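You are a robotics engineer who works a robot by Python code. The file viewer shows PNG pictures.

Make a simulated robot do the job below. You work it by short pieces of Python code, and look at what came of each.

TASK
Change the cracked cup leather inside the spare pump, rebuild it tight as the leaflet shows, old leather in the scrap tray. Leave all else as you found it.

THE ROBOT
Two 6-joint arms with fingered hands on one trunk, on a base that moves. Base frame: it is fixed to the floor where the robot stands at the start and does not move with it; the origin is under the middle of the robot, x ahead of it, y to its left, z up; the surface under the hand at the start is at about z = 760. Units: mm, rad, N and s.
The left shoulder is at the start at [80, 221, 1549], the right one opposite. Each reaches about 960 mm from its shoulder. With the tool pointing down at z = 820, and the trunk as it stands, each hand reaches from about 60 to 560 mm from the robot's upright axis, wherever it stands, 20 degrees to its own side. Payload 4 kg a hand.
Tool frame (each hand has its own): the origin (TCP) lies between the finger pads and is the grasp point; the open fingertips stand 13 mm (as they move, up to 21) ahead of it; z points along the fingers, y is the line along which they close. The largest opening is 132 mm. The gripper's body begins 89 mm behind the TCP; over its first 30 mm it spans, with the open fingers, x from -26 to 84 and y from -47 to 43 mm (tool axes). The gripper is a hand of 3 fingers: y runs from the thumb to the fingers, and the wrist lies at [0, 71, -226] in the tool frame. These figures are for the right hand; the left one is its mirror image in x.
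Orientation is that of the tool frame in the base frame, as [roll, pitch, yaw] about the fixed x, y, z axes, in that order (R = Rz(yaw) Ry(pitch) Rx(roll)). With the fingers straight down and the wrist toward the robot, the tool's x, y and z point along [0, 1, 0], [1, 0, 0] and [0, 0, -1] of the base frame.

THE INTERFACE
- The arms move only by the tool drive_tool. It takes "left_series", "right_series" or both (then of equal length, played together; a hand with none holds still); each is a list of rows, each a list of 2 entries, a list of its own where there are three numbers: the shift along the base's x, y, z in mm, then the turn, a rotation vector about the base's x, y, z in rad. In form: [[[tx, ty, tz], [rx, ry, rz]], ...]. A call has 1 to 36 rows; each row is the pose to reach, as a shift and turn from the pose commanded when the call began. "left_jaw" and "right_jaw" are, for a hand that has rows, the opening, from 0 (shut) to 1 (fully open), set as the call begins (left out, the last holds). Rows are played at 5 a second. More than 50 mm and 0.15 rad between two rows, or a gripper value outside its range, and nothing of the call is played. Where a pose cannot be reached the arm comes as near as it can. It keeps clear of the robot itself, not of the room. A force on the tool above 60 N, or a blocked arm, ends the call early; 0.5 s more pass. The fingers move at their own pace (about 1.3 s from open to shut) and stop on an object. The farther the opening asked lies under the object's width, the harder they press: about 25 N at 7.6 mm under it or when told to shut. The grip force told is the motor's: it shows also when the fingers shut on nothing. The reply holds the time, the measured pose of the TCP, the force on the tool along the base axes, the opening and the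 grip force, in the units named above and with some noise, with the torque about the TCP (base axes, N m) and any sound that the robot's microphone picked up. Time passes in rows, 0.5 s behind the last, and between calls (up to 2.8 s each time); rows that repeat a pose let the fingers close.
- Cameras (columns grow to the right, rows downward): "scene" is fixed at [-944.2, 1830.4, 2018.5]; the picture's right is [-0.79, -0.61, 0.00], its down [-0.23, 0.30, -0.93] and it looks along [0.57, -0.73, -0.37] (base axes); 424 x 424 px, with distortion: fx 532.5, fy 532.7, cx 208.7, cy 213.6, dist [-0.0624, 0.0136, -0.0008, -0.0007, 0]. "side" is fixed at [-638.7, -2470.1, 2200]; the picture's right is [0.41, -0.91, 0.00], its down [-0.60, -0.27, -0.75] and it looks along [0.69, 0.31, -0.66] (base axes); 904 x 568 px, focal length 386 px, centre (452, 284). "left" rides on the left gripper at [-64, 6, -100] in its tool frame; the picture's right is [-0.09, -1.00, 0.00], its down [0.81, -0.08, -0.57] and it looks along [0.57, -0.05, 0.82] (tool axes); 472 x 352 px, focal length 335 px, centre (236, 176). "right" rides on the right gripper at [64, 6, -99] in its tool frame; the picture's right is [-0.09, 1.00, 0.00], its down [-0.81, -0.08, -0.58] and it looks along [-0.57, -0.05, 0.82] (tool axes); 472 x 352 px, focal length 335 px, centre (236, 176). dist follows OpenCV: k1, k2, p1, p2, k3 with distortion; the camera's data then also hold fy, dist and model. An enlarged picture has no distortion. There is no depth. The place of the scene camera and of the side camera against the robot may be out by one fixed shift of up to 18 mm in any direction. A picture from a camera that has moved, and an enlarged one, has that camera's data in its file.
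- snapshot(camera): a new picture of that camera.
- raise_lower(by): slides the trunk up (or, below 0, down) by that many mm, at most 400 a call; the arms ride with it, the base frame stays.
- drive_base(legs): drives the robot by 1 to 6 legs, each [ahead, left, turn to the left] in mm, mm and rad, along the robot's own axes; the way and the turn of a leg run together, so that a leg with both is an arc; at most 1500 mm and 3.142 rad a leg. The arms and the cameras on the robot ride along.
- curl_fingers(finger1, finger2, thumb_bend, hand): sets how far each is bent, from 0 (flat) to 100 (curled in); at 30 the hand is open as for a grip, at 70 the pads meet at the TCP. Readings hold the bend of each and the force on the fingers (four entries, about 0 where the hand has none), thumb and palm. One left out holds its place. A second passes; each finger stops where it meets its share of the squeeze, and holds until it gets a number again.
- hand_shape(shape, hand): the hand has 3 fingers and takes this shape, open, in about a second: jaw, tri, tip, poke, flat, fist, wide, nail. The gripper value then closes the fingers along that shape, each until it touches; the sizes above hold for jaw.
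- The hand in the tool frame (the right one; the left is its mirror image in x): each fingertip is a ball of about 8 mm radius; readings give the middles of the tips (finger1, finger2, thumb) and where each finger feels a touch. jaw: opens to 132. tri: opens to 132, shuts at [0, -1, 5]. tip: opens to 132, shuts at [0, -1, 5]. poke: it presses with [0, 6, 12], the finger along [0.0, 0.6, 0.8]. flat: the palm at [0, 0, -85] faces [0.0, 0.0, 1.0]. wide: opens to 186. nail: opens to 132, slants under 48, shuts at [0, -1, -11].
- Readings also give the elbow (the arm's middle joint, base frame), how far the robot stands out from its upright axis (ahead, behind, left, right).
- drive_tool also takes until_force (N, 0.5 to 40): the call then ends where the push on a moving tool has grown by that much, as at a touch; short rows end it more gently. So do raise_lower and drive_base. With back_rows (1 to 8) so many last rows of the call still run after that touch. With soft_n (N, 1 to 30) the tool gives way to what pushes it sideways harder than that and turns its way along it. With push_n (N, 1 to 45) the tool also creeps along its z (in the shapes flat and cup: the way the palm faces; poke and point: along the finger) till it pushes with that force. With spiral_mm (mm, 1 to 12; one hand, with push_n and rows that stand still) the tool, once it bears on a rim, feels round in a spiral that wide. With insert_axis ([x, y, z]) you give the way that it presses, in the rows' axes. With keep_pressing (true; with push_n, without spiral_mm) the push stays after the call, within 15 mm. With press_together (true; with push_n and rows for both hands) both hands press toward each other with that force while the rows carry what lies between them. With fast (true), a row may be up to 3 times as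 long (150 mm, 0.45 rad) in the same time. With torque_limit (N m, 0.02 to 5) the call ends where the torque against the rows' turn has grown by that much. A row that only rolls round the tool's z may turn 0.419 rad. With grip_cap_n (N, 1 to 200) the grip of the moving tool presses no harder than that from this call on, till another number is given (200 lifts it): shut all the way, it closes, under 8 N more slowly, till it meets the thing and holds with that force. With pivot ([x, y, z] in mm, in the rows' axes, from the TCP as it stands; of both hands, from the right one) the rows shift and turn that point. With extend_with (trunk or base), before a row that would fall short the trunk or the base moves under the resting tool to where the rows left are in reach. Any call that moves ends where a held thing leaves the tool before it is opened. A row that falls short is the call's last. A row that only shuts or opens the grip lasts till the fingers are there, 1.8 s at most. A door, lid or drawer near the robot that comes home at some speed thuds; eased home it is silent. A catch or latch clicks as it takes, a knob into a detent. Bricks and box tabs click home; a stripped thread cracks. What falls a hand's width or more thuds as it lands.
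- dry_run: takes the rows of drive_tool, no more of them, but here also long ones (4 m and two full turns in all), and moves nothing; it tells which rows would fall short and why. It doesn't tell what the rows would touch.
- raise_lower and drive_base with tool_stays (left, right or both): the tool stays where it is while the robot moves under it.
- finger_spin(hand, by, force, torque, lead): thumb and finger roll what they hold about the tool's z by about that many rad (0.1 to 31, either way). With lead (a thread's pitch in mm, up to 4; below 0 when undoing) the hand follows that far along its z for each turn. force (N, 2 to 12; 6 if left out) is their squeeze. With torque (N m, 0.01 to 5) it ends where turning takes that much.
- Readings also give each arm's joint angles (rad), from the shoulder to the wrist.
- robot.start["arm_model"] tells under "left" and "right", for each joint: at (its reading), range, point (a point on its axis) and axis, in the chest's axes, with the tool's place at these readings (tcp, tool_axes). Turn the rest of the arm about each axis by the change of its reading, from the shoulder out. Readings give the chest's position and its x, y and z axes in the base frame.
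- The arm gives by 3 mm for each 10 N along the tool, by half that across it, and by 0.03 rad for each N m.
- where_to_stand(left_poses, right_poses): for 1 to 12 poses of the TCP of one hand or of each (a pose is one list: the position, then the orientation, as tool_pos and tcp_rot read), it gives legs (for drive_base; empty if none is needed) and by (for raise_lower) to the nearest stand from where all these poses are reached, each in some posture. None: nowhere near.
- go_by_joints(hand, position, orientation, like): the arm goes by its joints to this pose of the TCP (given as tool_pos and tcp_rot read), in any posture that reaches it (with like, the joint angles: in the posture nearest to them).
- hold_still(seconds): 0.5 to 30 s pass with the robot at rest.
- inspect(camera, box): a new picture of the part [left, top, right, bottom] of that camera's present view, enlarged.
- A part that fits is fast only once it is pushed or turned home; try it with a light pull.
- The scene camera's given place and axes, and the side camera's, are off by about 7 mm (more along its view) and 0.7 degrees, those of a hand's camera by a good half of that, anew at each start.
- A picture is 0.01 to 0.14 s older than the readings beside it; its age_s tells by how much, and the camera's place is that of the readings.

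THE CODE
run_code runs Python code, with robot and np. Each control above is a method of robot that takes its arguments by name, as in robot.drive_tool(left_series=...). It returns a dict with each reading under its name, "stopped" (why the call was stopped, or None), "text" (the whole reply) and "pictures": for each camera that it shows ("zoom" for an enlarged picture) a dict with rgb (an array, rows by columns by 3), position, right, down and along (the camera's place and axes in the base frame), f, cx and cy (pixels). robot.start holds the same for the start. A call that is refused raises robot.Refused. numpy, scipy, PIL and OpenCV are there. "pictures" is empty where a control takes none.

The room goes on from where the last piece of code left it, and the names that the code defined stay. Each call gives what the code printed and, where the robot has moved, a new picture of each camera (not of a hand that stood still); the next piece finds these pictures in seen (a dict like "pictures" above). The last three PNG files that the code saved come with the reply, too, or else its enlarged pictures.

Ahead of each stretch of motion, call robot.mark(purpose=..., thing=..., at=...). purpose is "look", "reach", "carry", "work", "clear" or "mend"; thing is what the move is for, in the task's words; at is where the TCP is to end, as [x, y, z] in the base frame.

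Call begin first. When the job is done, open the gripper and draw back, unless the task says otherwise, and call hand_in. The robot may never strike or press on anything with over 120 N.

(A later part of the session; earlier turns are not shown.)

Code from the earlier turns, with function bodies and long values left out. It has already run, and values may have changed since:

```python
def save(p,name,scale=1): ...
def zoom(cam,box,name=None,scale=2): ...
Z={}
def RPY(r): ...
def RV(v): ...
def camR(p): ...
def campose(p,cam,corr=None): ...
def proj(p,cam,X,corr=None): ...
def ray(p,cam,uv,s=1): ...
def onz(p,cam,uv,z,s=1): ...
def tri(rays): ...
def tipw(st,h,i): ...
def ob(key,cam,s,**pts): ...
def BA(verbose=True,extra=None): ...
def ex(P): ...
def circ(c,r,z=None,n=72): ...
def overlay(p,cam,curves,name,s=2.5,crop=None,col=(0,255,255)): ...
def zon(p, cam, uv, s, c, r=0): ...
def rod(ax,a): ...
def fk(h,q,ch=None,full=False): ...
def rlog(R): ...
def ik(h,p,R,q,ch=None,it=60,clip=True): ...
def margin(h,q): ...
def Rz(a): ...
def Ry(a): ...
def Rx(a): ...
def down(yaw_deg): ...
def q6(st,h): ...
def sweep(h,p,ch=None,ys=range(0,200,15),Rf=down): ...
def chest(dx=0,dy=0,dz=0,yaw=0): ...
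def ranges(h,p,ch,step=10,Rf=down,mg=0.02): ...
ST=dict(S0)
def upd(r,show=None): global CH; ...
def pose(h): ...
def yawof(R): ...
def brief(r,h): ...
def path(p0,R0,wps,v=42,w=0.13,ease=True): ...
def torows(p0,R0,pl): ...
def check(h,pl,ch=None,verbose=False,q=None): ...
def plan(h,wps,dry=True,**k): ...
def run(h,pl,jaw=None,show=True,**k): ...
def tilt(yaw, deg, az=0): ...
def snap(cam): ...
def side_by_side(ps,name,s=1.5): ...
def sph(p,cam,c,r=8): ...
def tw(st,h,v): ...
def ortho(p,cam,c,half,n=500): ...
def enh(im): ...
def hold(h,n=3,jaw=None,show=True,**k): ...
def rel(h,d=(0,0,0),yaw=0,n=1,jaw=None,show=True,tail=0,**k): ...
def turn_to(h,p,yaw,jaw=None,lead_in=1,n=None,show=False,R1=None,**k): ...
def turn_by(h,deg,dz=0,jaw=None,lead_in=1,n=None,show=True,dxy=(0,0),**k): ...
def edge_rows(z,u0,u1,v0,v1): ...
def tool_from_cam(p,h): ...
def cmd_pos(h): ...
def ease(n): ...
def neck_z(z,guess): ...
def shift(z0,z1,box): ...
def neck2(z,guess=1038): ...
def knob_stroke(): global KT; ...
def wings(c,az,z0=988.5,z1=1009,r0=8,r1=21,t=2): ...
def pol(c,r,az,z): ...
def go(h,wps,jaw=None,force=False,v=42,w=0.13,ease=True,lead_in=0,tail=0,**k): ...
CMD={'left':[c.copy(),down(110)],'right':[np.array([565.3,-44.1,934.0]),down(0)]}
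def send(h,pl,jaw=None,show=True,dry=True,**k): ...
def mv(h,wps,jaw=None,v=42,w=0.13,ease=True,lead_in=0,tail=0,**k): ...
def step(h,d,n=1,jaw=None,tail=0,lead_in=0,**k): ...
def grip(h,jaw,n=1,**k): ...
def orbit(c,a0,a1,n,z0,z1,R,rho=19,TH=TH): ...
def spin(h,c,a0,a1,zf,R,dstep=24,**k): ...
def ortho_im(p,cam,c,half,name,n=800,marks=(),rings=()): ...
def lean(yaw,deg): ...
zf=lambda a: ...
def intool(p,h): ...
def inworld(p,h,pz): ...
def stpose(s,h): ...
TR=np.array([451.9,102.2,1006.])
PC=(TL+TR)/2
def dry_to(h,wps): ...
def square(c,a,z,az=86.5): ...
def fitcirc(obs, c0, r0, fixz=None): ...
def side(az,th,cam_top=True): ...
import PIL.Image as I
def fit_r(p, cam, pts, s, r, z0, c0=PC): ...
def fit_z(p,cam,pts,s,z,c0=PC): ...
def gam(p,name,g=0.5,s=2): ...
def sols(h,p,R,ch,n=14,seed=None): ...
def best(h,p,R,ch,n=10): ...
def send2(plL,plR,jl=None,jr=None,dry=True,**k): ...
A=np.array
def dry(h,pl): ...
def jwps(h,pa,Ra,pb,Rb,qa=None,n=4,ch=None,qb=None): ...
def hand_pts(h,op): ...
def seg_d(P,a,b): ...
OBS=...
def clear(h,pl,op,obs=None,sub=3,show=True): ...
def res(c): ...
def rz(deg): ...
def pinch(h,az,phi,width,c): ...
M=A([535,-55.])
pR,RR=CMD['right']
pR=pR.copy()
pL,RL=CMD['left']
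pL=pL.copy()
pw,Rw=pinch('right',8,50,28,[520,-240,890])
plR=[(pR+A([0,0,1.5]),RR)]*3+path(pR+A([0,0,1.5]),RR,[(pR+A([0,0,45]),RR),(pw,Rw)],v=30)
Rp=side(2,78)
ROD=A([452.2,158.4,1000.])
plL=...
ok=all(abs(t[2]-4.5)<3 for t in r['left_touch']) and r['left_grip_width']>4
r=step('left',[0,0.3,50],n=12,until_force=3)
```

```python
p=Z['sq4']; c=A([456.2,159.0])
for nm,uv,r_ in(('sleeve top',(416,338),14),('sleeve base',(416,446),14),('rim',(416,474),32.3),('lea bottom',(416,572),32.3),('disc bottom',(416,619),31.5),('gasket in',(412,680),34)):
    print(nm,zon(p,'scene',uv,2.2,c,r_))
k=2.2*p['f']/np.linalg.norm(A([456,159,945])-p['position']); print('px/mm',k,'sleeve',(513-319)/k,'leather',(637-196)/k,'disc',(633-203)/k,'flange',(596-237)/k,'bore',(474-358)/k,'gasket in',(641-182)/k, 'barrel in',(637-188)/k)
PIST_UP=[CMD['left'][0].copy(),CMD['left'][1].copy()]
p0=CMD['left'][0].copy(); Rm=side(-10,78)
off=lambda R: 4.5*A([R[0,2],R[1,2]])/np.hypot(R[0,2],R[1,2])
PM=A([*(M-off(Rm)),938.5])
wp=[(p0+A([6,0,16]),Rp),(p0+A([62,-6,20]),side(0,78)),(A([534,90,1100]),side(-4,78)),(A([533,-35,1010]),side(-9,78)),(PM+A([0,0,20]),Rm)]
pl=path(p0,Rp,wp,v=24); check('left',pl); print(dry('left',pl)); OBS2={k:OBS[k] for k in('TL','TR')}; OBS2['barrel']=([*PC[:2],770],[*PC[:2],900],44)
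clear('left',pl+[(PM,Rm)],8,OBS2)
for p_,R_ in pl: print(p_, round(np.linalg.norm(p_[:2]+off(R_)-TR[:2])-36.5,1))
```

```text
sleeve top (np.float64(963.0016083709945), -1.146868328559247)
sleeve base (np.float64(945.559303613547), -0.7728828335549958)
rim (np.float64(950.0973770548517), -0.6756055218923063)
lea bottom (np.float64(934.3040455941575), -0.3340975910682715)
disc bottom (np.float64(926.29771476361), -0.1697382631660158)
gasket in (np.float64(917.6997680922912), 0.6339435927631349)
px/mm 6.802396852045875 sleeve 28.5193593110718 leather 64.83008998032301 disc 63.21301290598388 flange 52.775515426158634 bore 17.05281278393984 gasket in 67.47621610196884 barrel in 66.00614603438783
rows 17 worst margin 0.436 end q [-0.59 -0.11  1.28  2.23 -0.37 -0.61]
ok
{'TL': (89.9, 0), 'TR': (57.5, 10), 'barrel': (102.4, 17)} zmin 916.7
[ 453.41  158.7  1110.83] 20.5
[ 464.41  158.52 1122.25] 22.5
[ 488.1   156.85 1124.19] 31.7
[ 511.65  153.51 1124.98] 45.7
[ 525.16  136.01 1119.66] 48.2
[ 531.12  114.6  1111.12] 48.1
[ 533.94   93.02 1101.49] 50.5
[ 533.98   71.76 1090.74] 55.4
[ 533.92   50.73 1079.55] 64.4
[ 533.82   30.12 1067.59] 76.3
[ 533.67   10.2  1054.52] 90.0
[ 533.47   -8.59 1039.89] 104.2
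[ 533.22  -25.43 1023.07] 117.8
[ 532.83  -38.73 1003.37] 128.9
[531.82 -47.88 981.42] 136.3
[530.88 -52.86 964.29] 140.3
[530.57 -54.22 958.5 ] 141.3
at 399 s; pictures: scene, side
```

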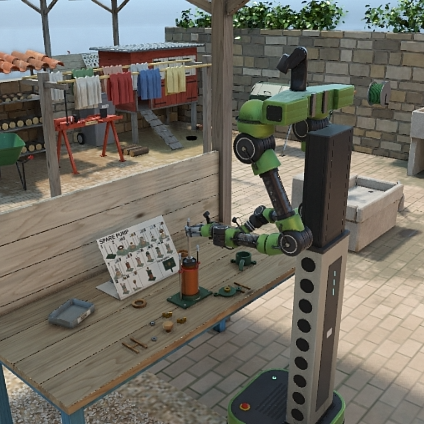

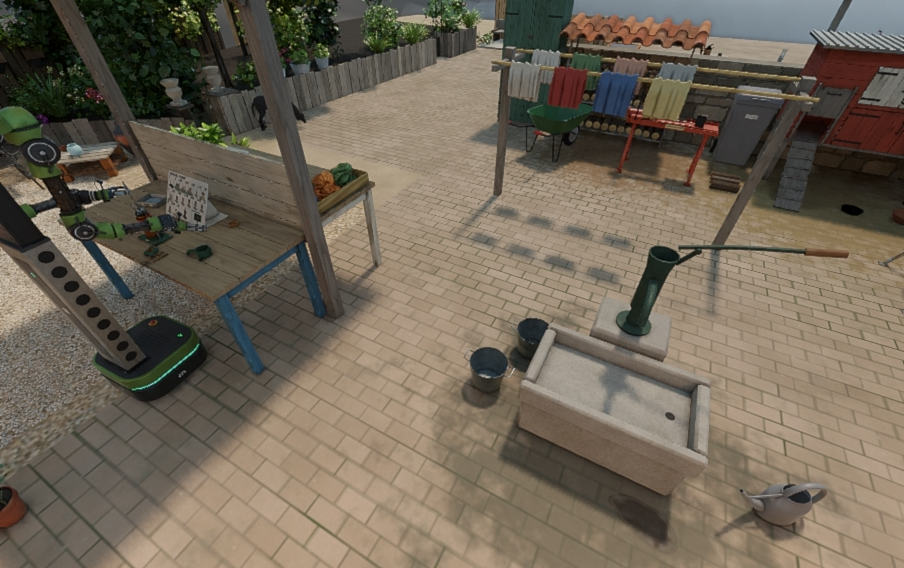

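```python
robot.mark(purpose='carry',thing='piston',at=PM.tolist())
r=send('left',pl)
print(r['left_fingertips'],r['left_touch'])
Z['lq5']=snap('left')
uvs=proj(snap('scene'),'scene',A([*M,790])); uvd=proj(snap('side'),'side',A([*M,790]))
BS=[uvs[0]-15,uvs[1]-17,uvs[0]+15,uvs[1]+13]; BD=[uvd[0]-12,uvd[1]-9,uvd[0]+12,uvd[1]+6]
Z['sq5']=zoom('scene',BS,'a2.png',2.2); Z['dq5']=zoom('side',BD,'a3.png',1.2)
I.fromarray(Z['lq5']['rgb']).resize((1180,880),I.LANCZOS).save('a1.png')
```

```text
t=402.5 p=[528.5 -52.2 958.1] cmd=[530.57 -54.22 958.5 ] yaw=80.3 dR=[-0.19  0.23  0.27] F=[0.4, -0.2, -6.4] Fm=None T=[0.0, 0.03, 0.01] w=6.7 ff=[9.1, 9.9, 0.1, 0.0, 18.9, 0.0]  
[[-11.9, 11.4, 4.7], [11.7, 10.9, 4.6], [-0.3, -10.9, 2.9]] [[-11.8, 4.9, 5.2], [12.4, 4.6, 5.1], [0.4, -4.6, 4.5]]
at 402 s; pictures: scene, left, side, a2.png, a3.png, a1.png
```

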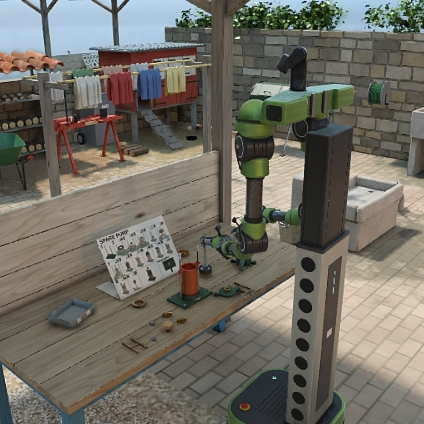

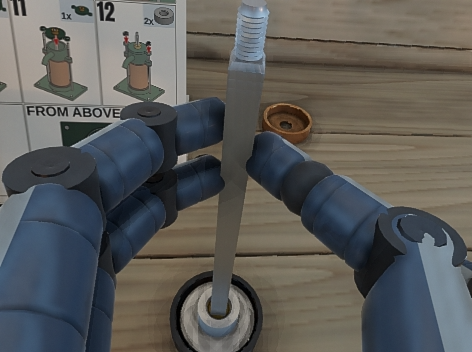

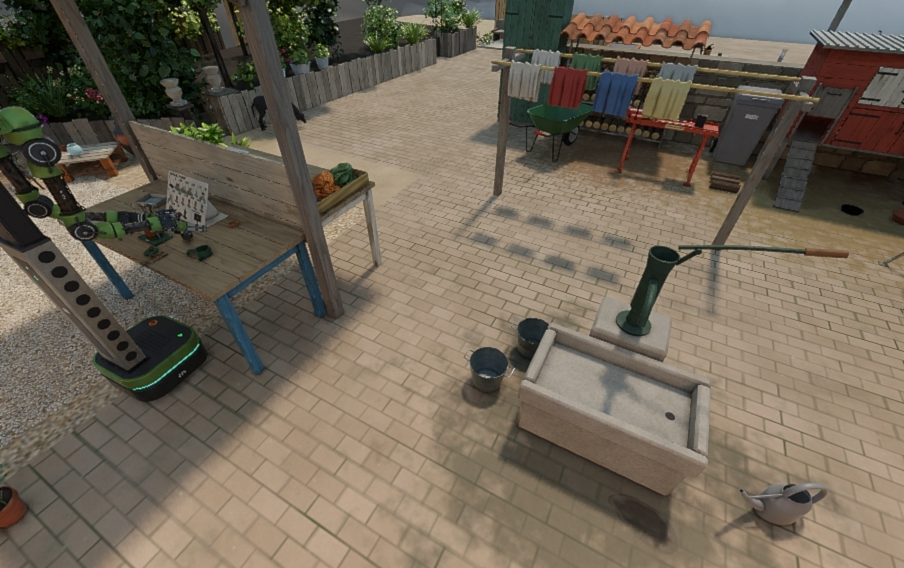

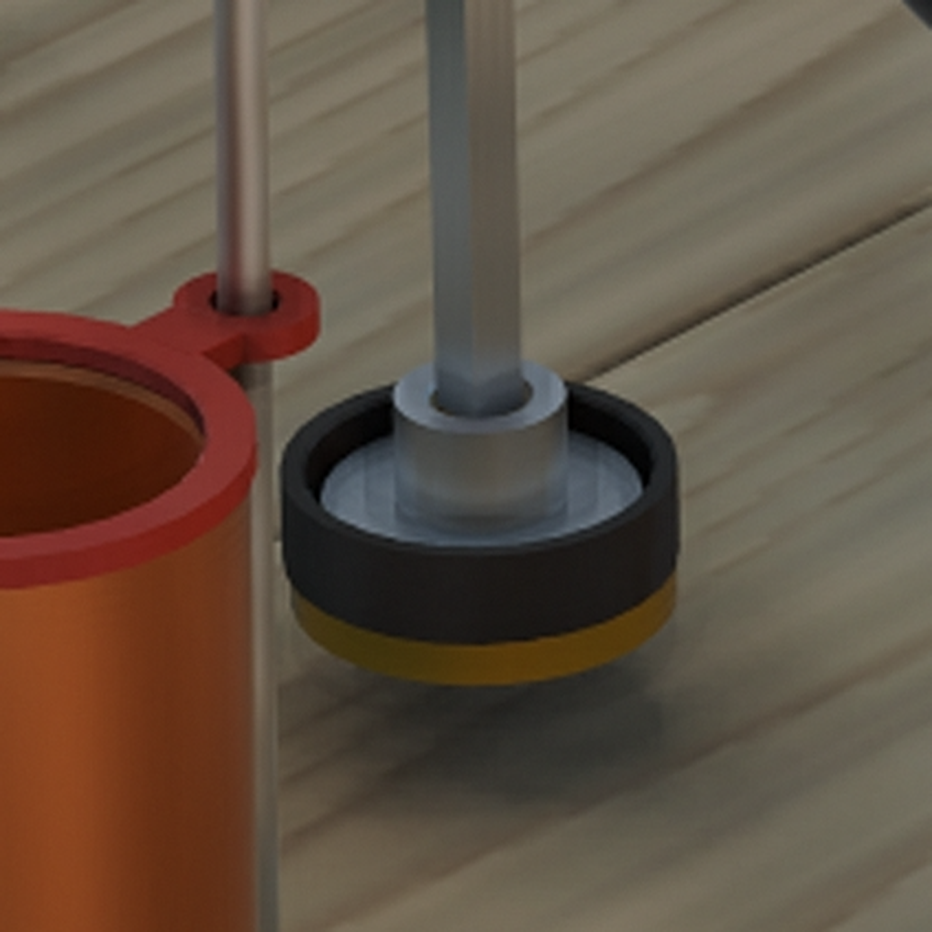

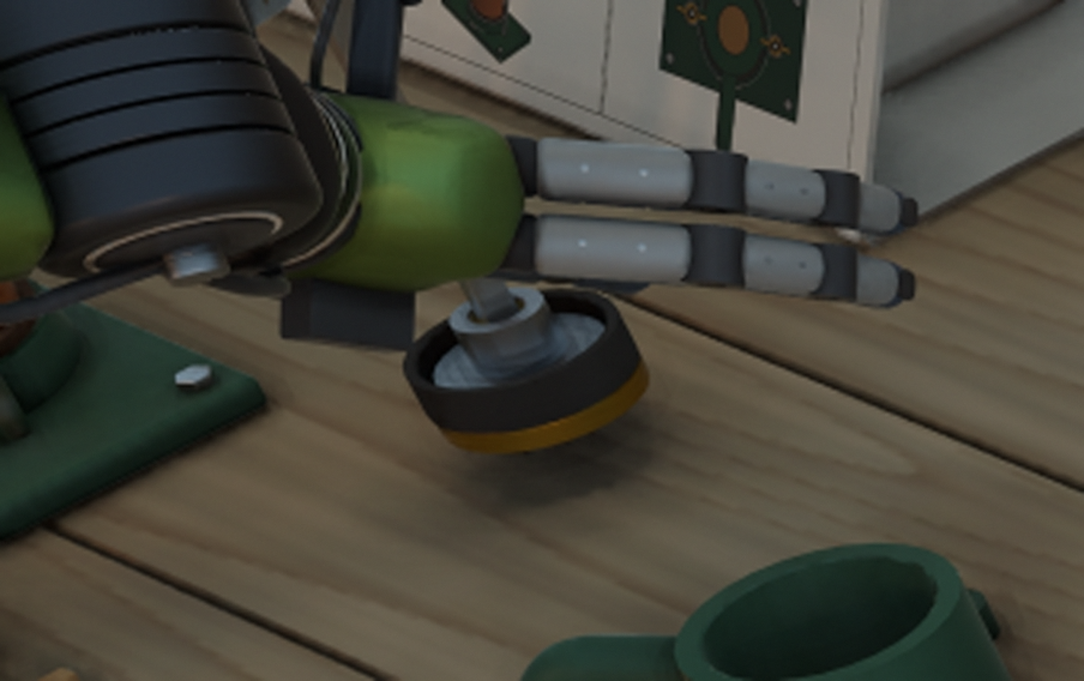

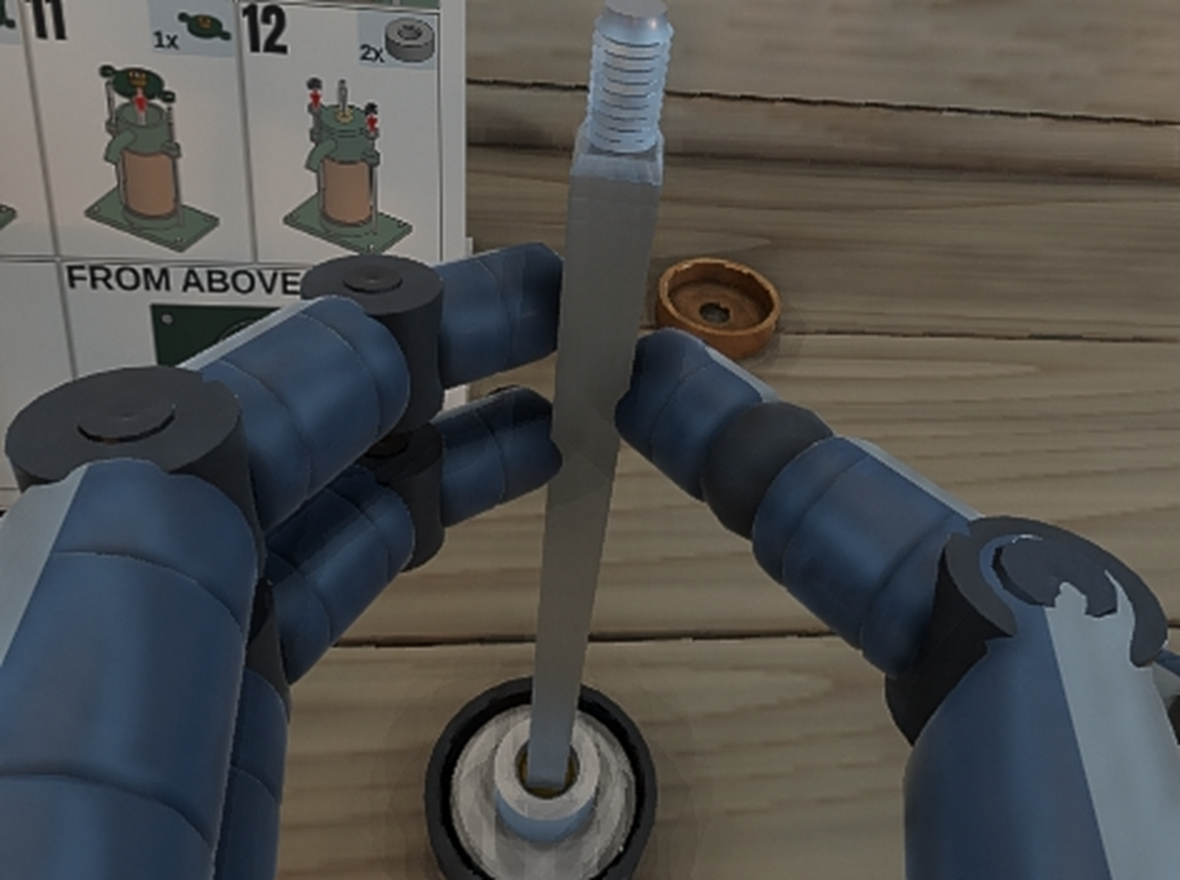

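```python
r=step('left',[0,0,-22.5],n=13,until_force=4.5)
Z['sq6']=zoom('scene',BS,'a2.png',2.2); Z['dq6']=zoom('side',BD,'a3.png',1.2); Z['lq6']=snap('left')
```

```text
t=405.5 p=[529.8 -55.4 942. ] cmd=[530.62 -54.25 941.25] yaw=80.3 dR=[-0.19  0.23  0.27] F=[-0.3, 0.8, -4.5] Fm=None T=[0.0, -0.02, 0.02] w=6.7 ff=[9.2, 9.9, 0.1, 0.0, 19.2, 0.1] STOP stopped in row 13 (left hand): the force on the tool changed by as muc
at 406 s; pictures: scene, left, side, a2.png, a3.png
```

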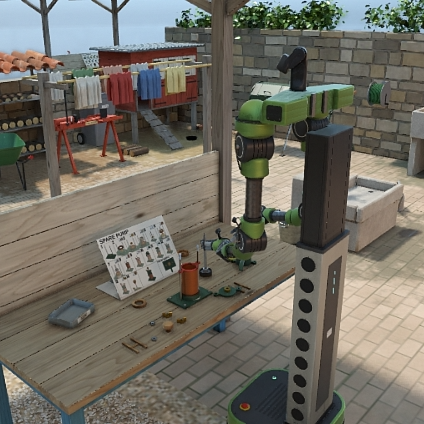

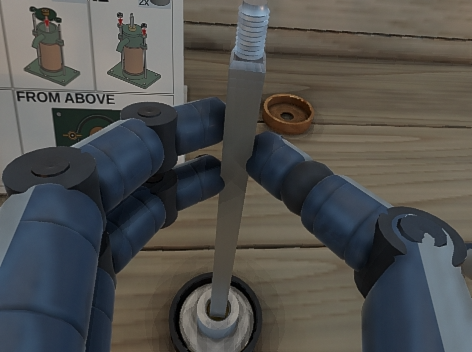

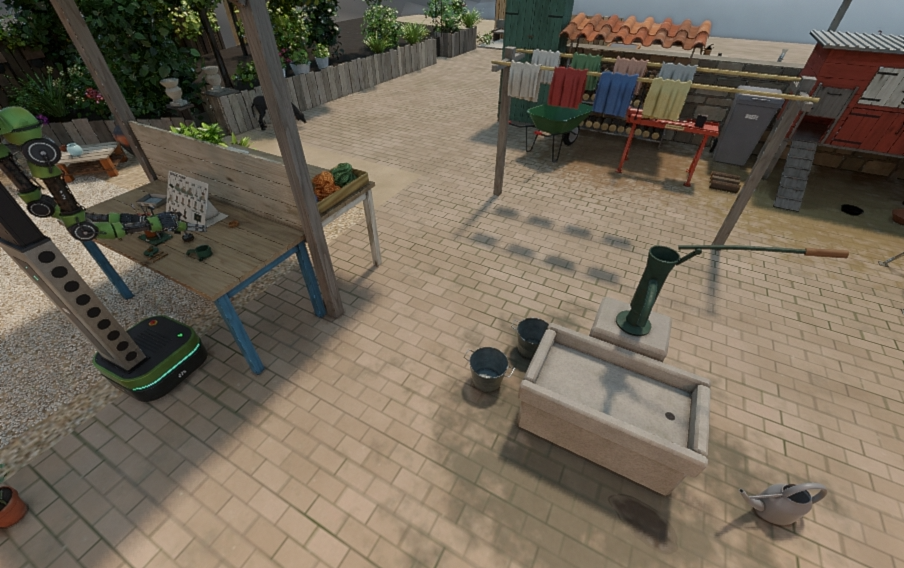

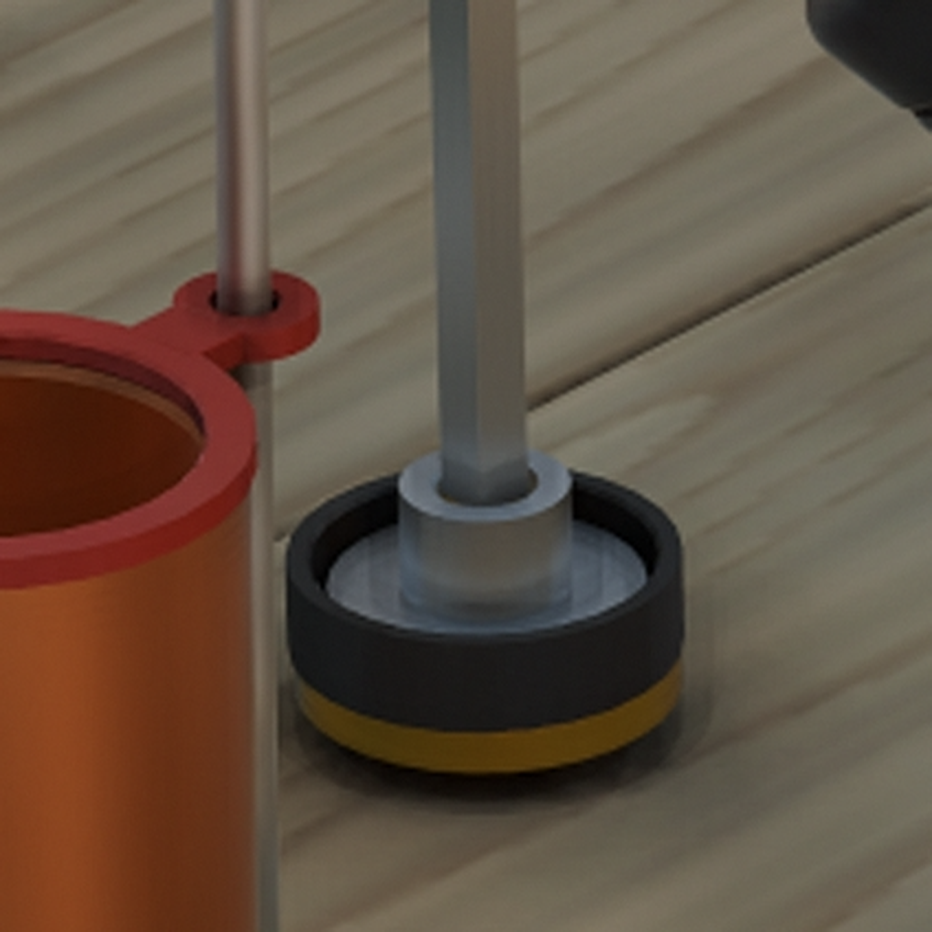

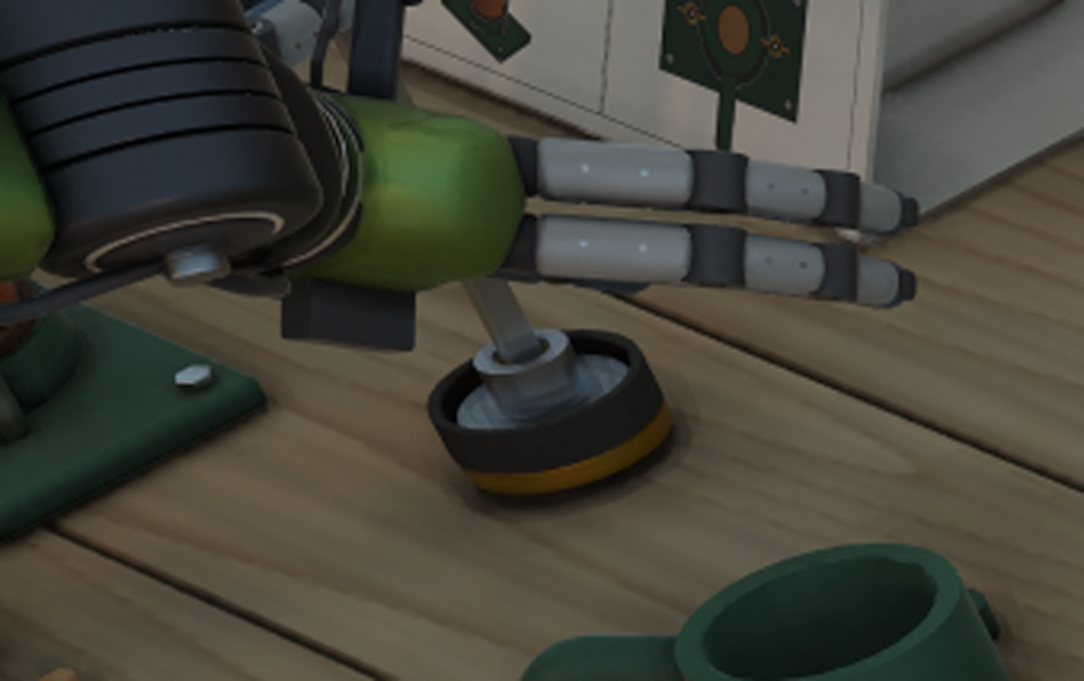

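```python
r=step('left',[0,0,-1.8],n=2,tail=1)
robot.mark(purpose='clear',thing='piston',at=CMD['left'][0].tolist())
r=grip('left',36,n=3)
PIST_SET=[CMD['left'][0].copy(),CMD['left'][1].copy()]
Z['sq7']=zoom('scene',BS,'a2.png',2.2); Z['dq7']=zoom('side',BD,'a3.png',1.2); Z['lq7']=snap('left')
overlay(Z['lq7'],'left',[square(M,10,977,80),square(M,10,941,80),circ(M,14,800),circ(M,32.4,787)],'a1.png',2.5)
```

```text
t=406.2 p=[529.4 -55.  941.6] cmd=[530.62 -54.25 939.45] yaw=80.3 dR=[-0.38  0.14  0.35] F=[0.4, 0.2, 2.3] Fm=None T=[-0.01, -0.02, -0.01] w=6.7 ff=[9.2, 10.0, 0.1, 0.1, 20.0, 0.0]  
t=409.1 p=[530.3 -53.9 944.2] cmd=[530.62 -54.25 939.45] yaw=80.3 dR=[-0.2   0.23  0.27] F=[0.3, 0.2, 0.2] Fm=[-0.07, 0.0, -1.44] T=[-0.01, -0.01, 0.03] w=37.0 ff=[0.1, 0.1, 0.0, 0.1, 0.1, 0.0]
at 409 s; pictures: scene, left, side, a2.png, a3.png, a1.png
```

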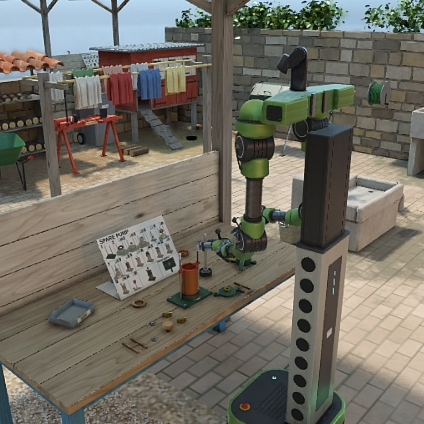

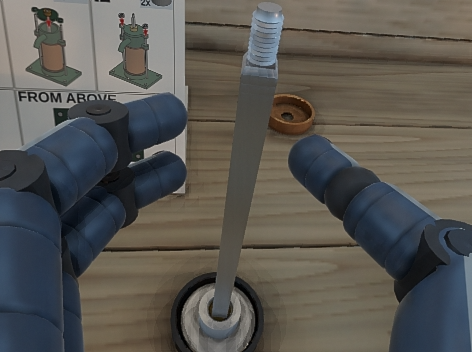

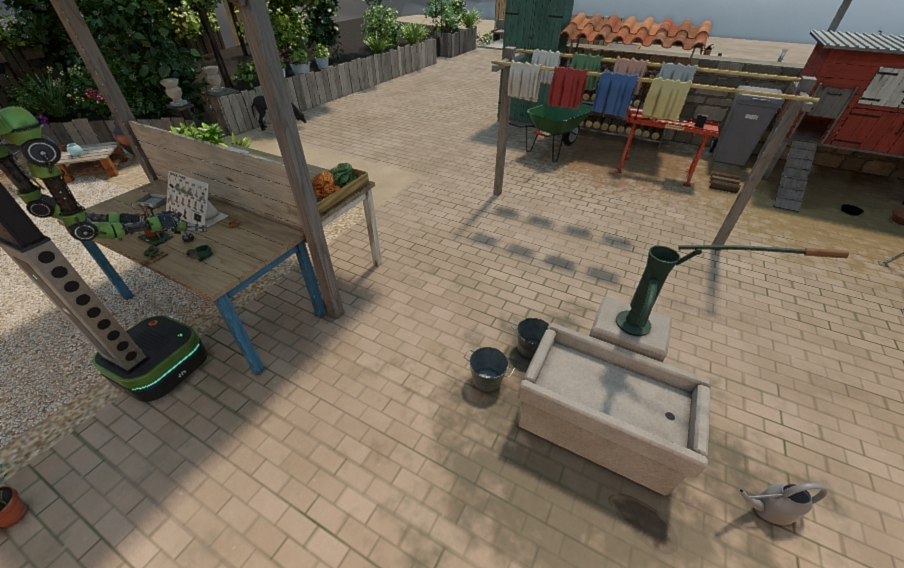

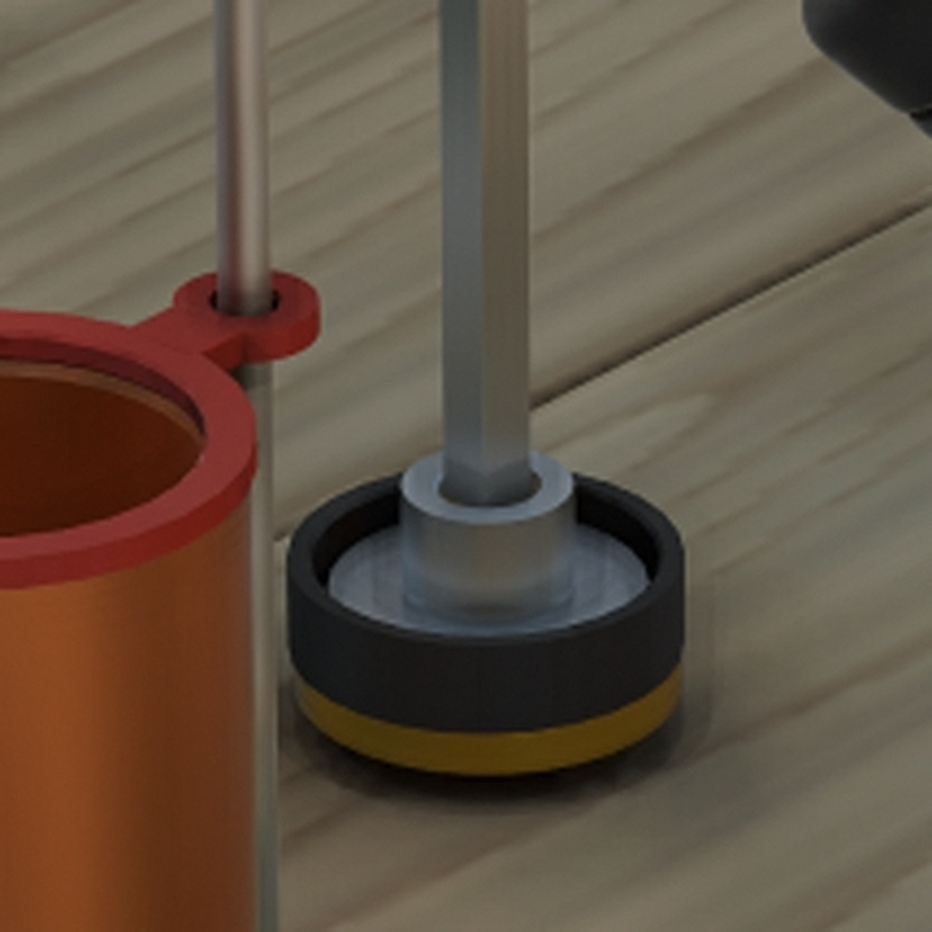

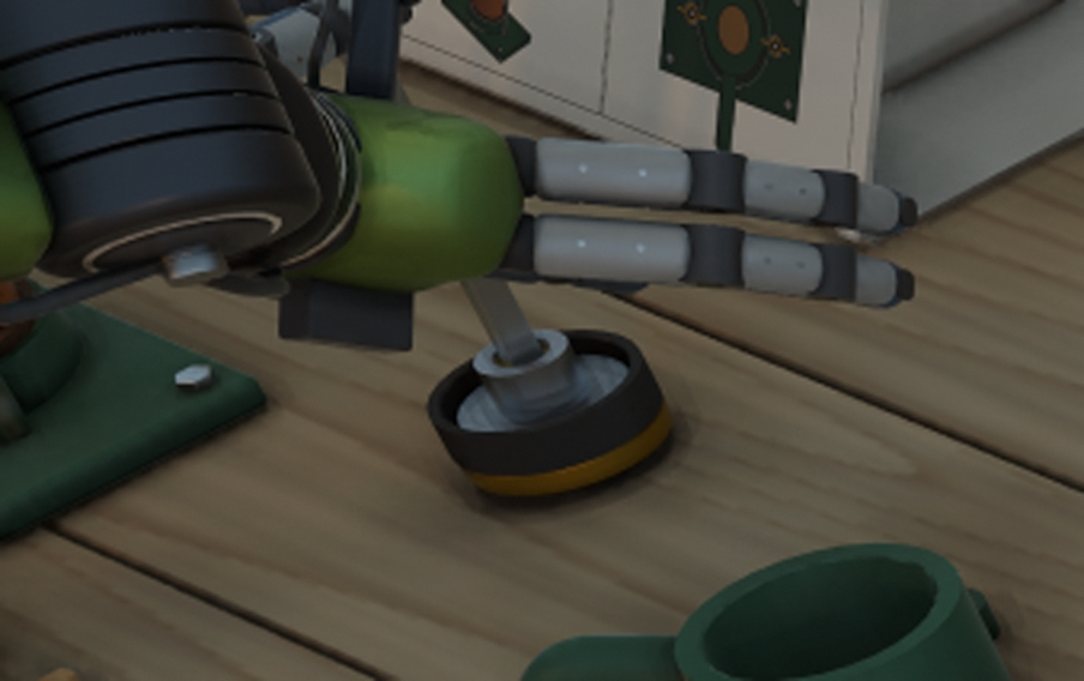

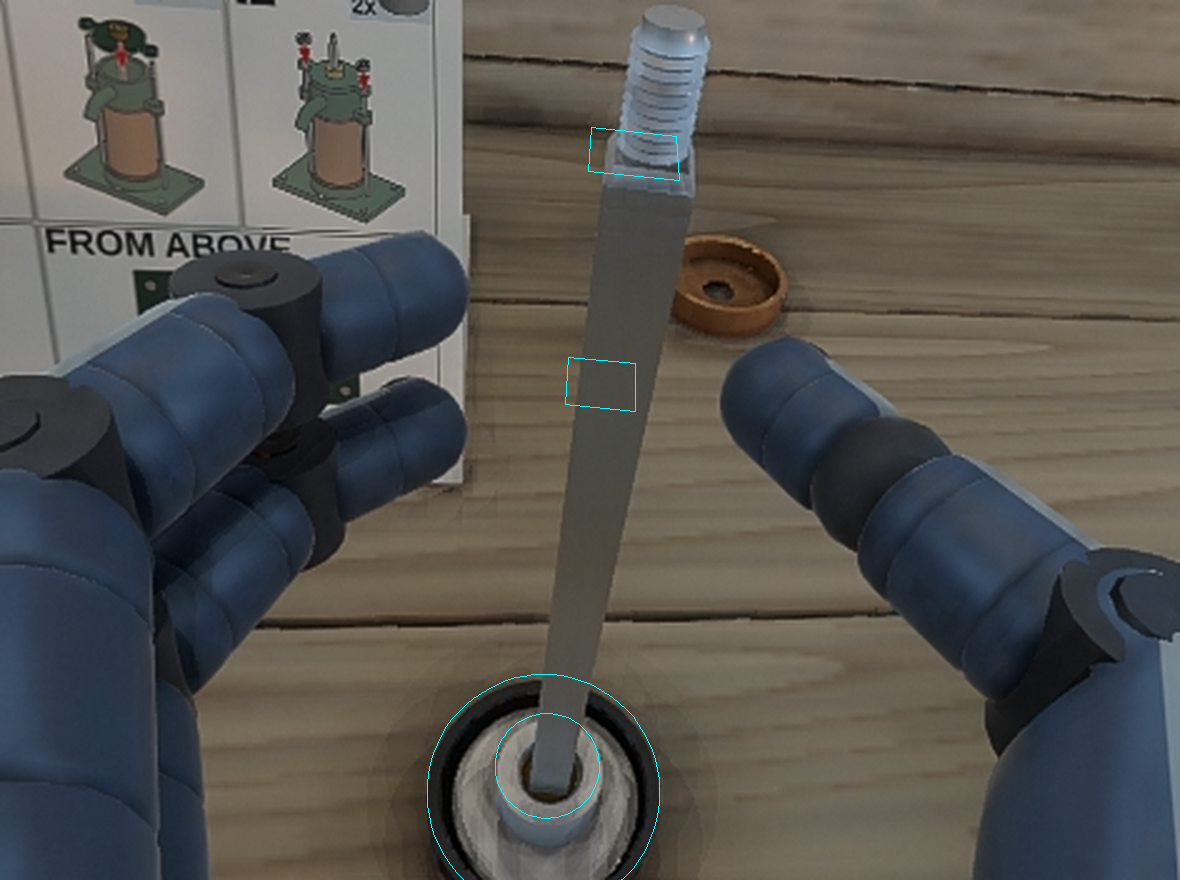

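```python
uvs=proj(snap('scene'),'scene',A([*M,990])); uvd=proj(snap('side'),'side',A([*M,990]))
BS_T=[uvs[0]-15,uvs[1]-15,uvs[0]+15,uvs[1]+15]; BD_T=[uvd[0]-12,uvd[1]-8,uvd[0]+12,uvd[1]+7]
Z['sq7t']=zoom('scene',BS_T,'a2.png',2.2); Z['dq7t']=zoom('side',BD_T,'a3.png',1.2)
print('sleeve top',tri([ray(Z['sq7'],'scene',(488,484),2.2),ray(Z['dq7'],'side',(521,353),1.2)]))
print('with left',tri([ray(Z['sq7'],'scene',(488,484),2.2),ray(Z['dq7'],'side',(521,353),1.2),ray(Z['lq7'],'left',(550,774),2.5)]))
p=Z['sq7']; c=A([534,-56.5])
for nm,uv,r_ in(('sleeve top',(488,519),14),('sleeve base',(488,615),14),('rim',(486,644),32.3),('lea bottom',(486,733),32.3),('disc bottom',(488,775),31.5)):
    print(nm,zon(p,'scene',uv,2.2,c,r_))
```

```text
sleeve top (array([531.02, -55.55, 799.15]), [0.3003554014934608, 0.30035540149364354])
with left (array([531.55, -55.5 , 799.19]), [0.7527234606065938, 0.29332985953300805, 0.907364208276378])
sleeve top (np.float64(798.3699739970641), -1.863623576281931)
sleeve base (np.float64(781.0338619206887), -1.6830130206022007)
rim (np.float64(785.3053053199076), -1.3027718617452173)
lea bottom (np.float64(769.2618157054626), -1.133629393950919)
disc bottom (np.float64(761.2378813947955), -1.380111407506254)
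at 409 s; pictures: a2.png, a3.png
```

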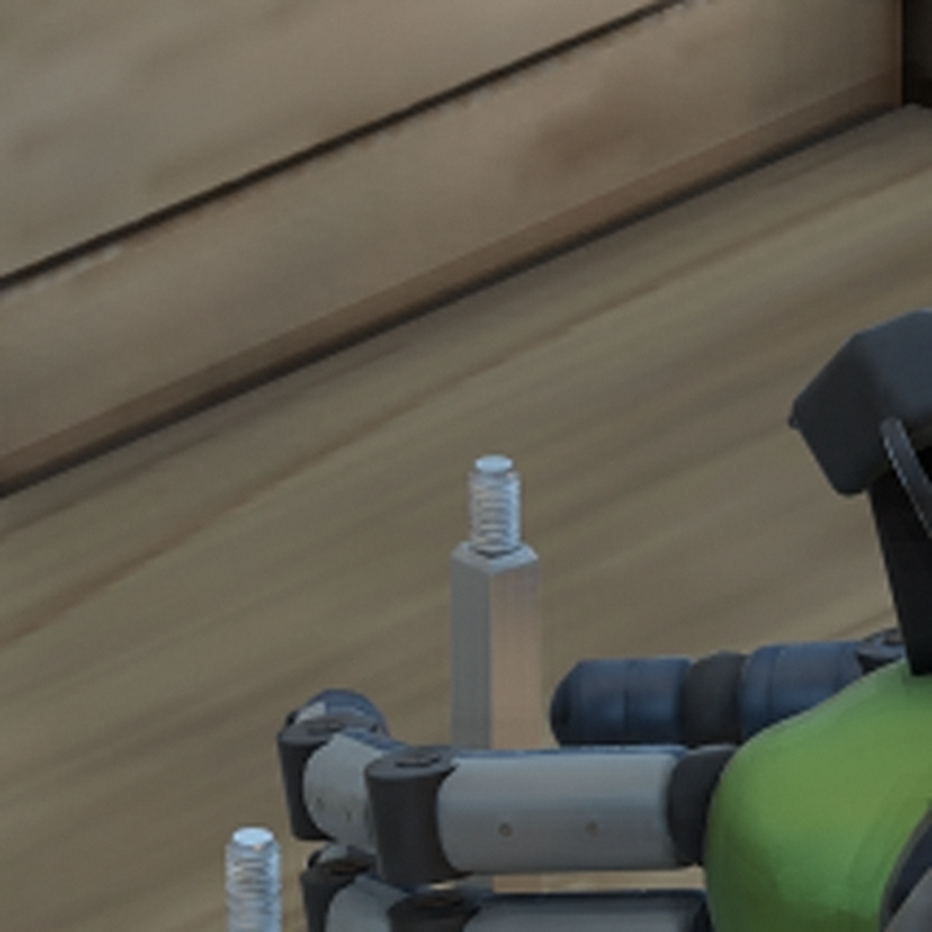

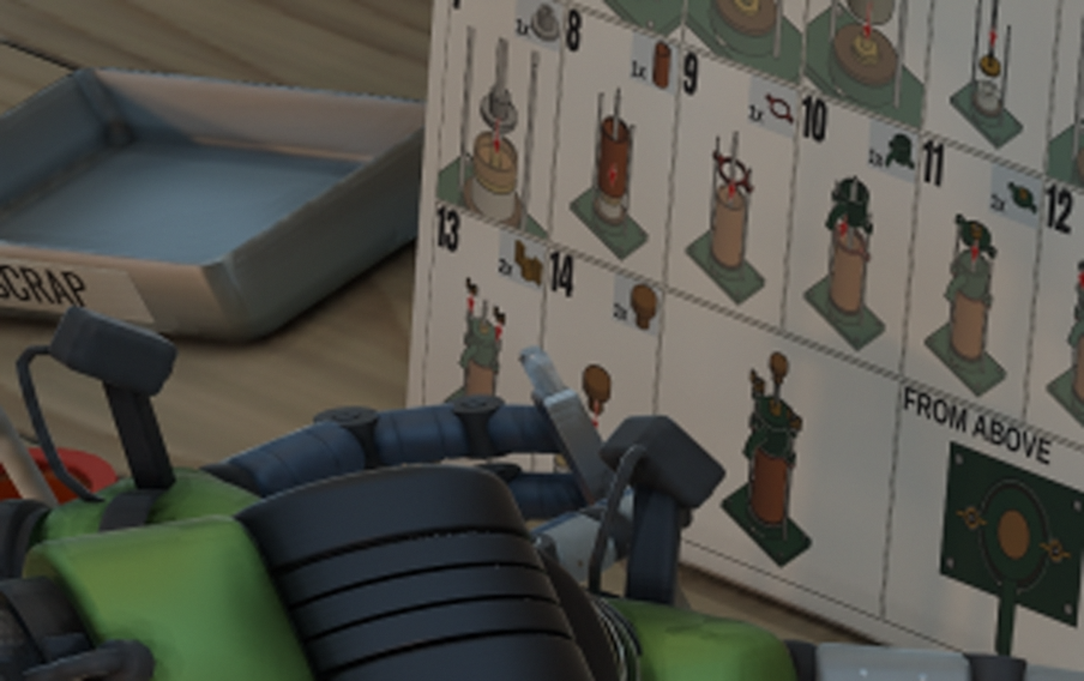

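```python
print('rod top',tri([ray(Z['sq7t'],'scene',(494,463),2.2),ray(Z['dq7t'],'side',(529,352),1.2)]), onz(Z['lq7'],'left',(672,18),991,2.5))
M=A([532.3,-56.0])
OBS3=dict(OBS2); OBS3['rod']=([*M,790],[*M,987],6.5); OBS3['head']=([455,-290,765],[455,-290,770],45)
pL,RL=CMD['left']; pL=pL.copy()
pwL,RwL=pinch('left',-5,55,65,[555,75,1045])
plL=path(pL,RL,[(pL+A([-8,1,35]),RL),(pL+A([-12,6,80]),side(-10,72)),(pwL,RwL)],v=30)
print(dry('left',plL)); clear('left',plL,36,OBS3); clear('left',plL[5:],88,OBS3)
pR,RR=CMD['right']; pR=pR.copy()
AZ=18; u=A([np.cos(np.radians(AZ)),np.sin(np.radians(AZ)),0])
pf,Rf=pinch('right',AZ,55,28,[*M,794.3])
plR=[(pR,RR)]*3+path(pR,RR,[(A([492,-150,862]),pinch('right',14,54,28,[0,0,0])[1]),(pf-u*45+A([0,0,32]),Rf),(pf+A([0,0,18]),Rf)],v=24)
print(dry('right',plR),len(plL),len(plR)); clear('right',plR,38,OBS3); clear('right',plR,60,OBS3)
def hh(plL,plR,oL,oR):
    SL=hand_pts('left',oL); SR=hand_pts('right',oR); m=1e9
    for i in range(max(len(plL),len(plR))):
        a_=plL[min(i,len(plL)-1)]; b_=plR[min(i,len(plR)-1)]
        PL=SL[:,:3]@a_[1].T+a_[0]; PR=SR[:,:3]@b_[1].T+b_[0]
        m=min(m,(np.linalg.norm(PL[:,None]-PR[None],axis=2)-SL[:,3][:,None]-SR[:,3][None]).min())
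    return round(m,1)
print(hh(plL,plR,36,60), hh([plL[-1]],[(pf+A([0,0,z]),Rf) for z in range(0,260,20)],36,38))
```

```text
rod top (array([530.67, -55.95, 991.46]), [0.23978207227546852, 0.23978207227536522]) [536.89 -57.43 991.  ]
ok
{'TL': (115.3, 9), 'TR': (66.7, 7), 'barrel': (107.1, 0), 'rod': (9.4, 0), 'head': (213.2, 0)} zmin 924.3
{'TL': (109.4, 4), 'TR': (62.9, 1), 'barrel': (127.0, 3), 'rod': (36.5, 0), 'head': (308.0, 0)} zmin 1026.5
ok 10 15
{'TL': (216.6, 13), 'TR': (102.8, 13), 'barrel': (119.9, 13), 'rod': (4.5, 13), 'head': (78.3, 5)} zmin 800.7
{'TL': (212.1, 14), 'TR': (98.1, 13), 'barrel': (115.3, 13), 'rod': (14.9, 13), 'head': (76.7, 6)} zmin 797.8
76.0 30.4
at 409 s; pictures: scene, side
```

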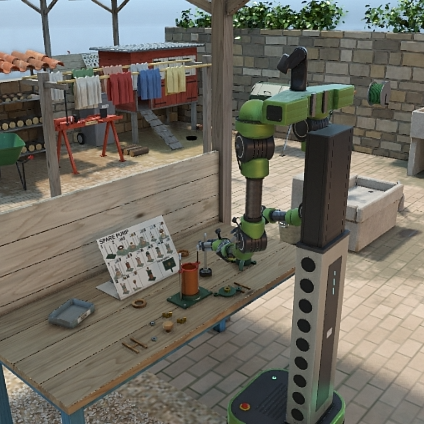

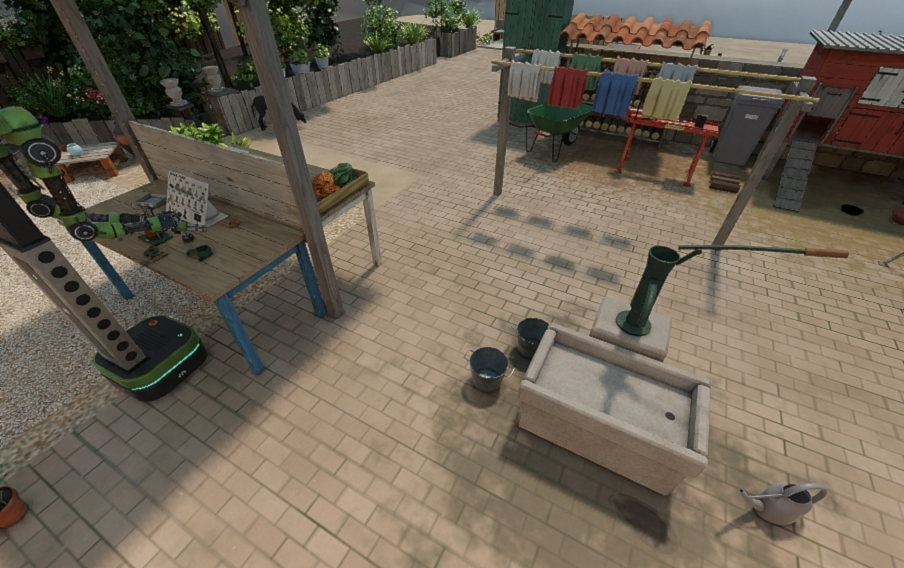

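```python
vv=A([np.sin(np.radians(AZ)),-np.cos(np.radians(AZ)),0])   # toward the right hand's fingers
pf,Rf=pinch('right',AZ,55,28,[*M,795.7])
plR=[(pR,RR)]*3+path(pR,RR,[(A([490,-150,862]),pinch('right',14,54,28,[0,0,0])[1]),(pf-u*50+vv*3+A([0,0,30]),Rf),(pf-u*25+vv*2.5+A([0,0,22]),Rf),(pf+vv*2+A([0,0,15]),Rf)],v=24)
clear('right',plR,36,OBS3)
robot.mark(purpose='reach',thing='follower',at=pf.tolist())
r=send2(plL,plR+[plR[-1]]*2,jr=36)
print(r['right_fingertips'],r['right_bend'])
Z['rf1']=snap('right'); Z['sf1']=zoom('scene',BS,'a2.png',2.2); Z['df1']=zoom('side',BD,'a3.png',1.2)
Z['rf1z']=zoom('right',[136,80,336,230])
overlay(Z['rf1z'],'right',[circ(M,14,799.2),circ(M,32.4,786.2),square(M,10,799,80)]+[tipw(ST,'right',i) for i in range(3)],'a1.png',2.5)
```

```text
{'TL': (219.1, 14), 'TR': (106.4, 14), 'barrel': (122.8, 14), 'rod': (8.0, 13), 'head': (78.5, 5)} zmin 799.3
left t=413.1 p=[ 555.1   74.  1050.2] cmd=[ 554.67   74.01 1052.43] dR=[-0.13 -0.15 -0.07] F=[0.4, 0.9, 0.3] w=37.0 ff=[0.1, 0.0, 0.0, 0.0, 0.0, 0.0]
right t=413.1 p=[530.  -56.8 819.2] cmd=[532.08 -56.1  817.93] dR=[ 0.3   0.26 -0.1 ] F=[-0.4, -0.5, 0.3] w=36.2 ff=[0.0, 0.0, 0.0, 0.0, 0.0, 0.1]
[[11.6, 25.4, 5.1], [-12.0, 25.4, 4.5], [0.3, -26.3, 3.7]] [59.0, 59.0, 59.0]
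at 413 s; pictures: scene, right, left, side, a2.png, a3.png, a1.png
```

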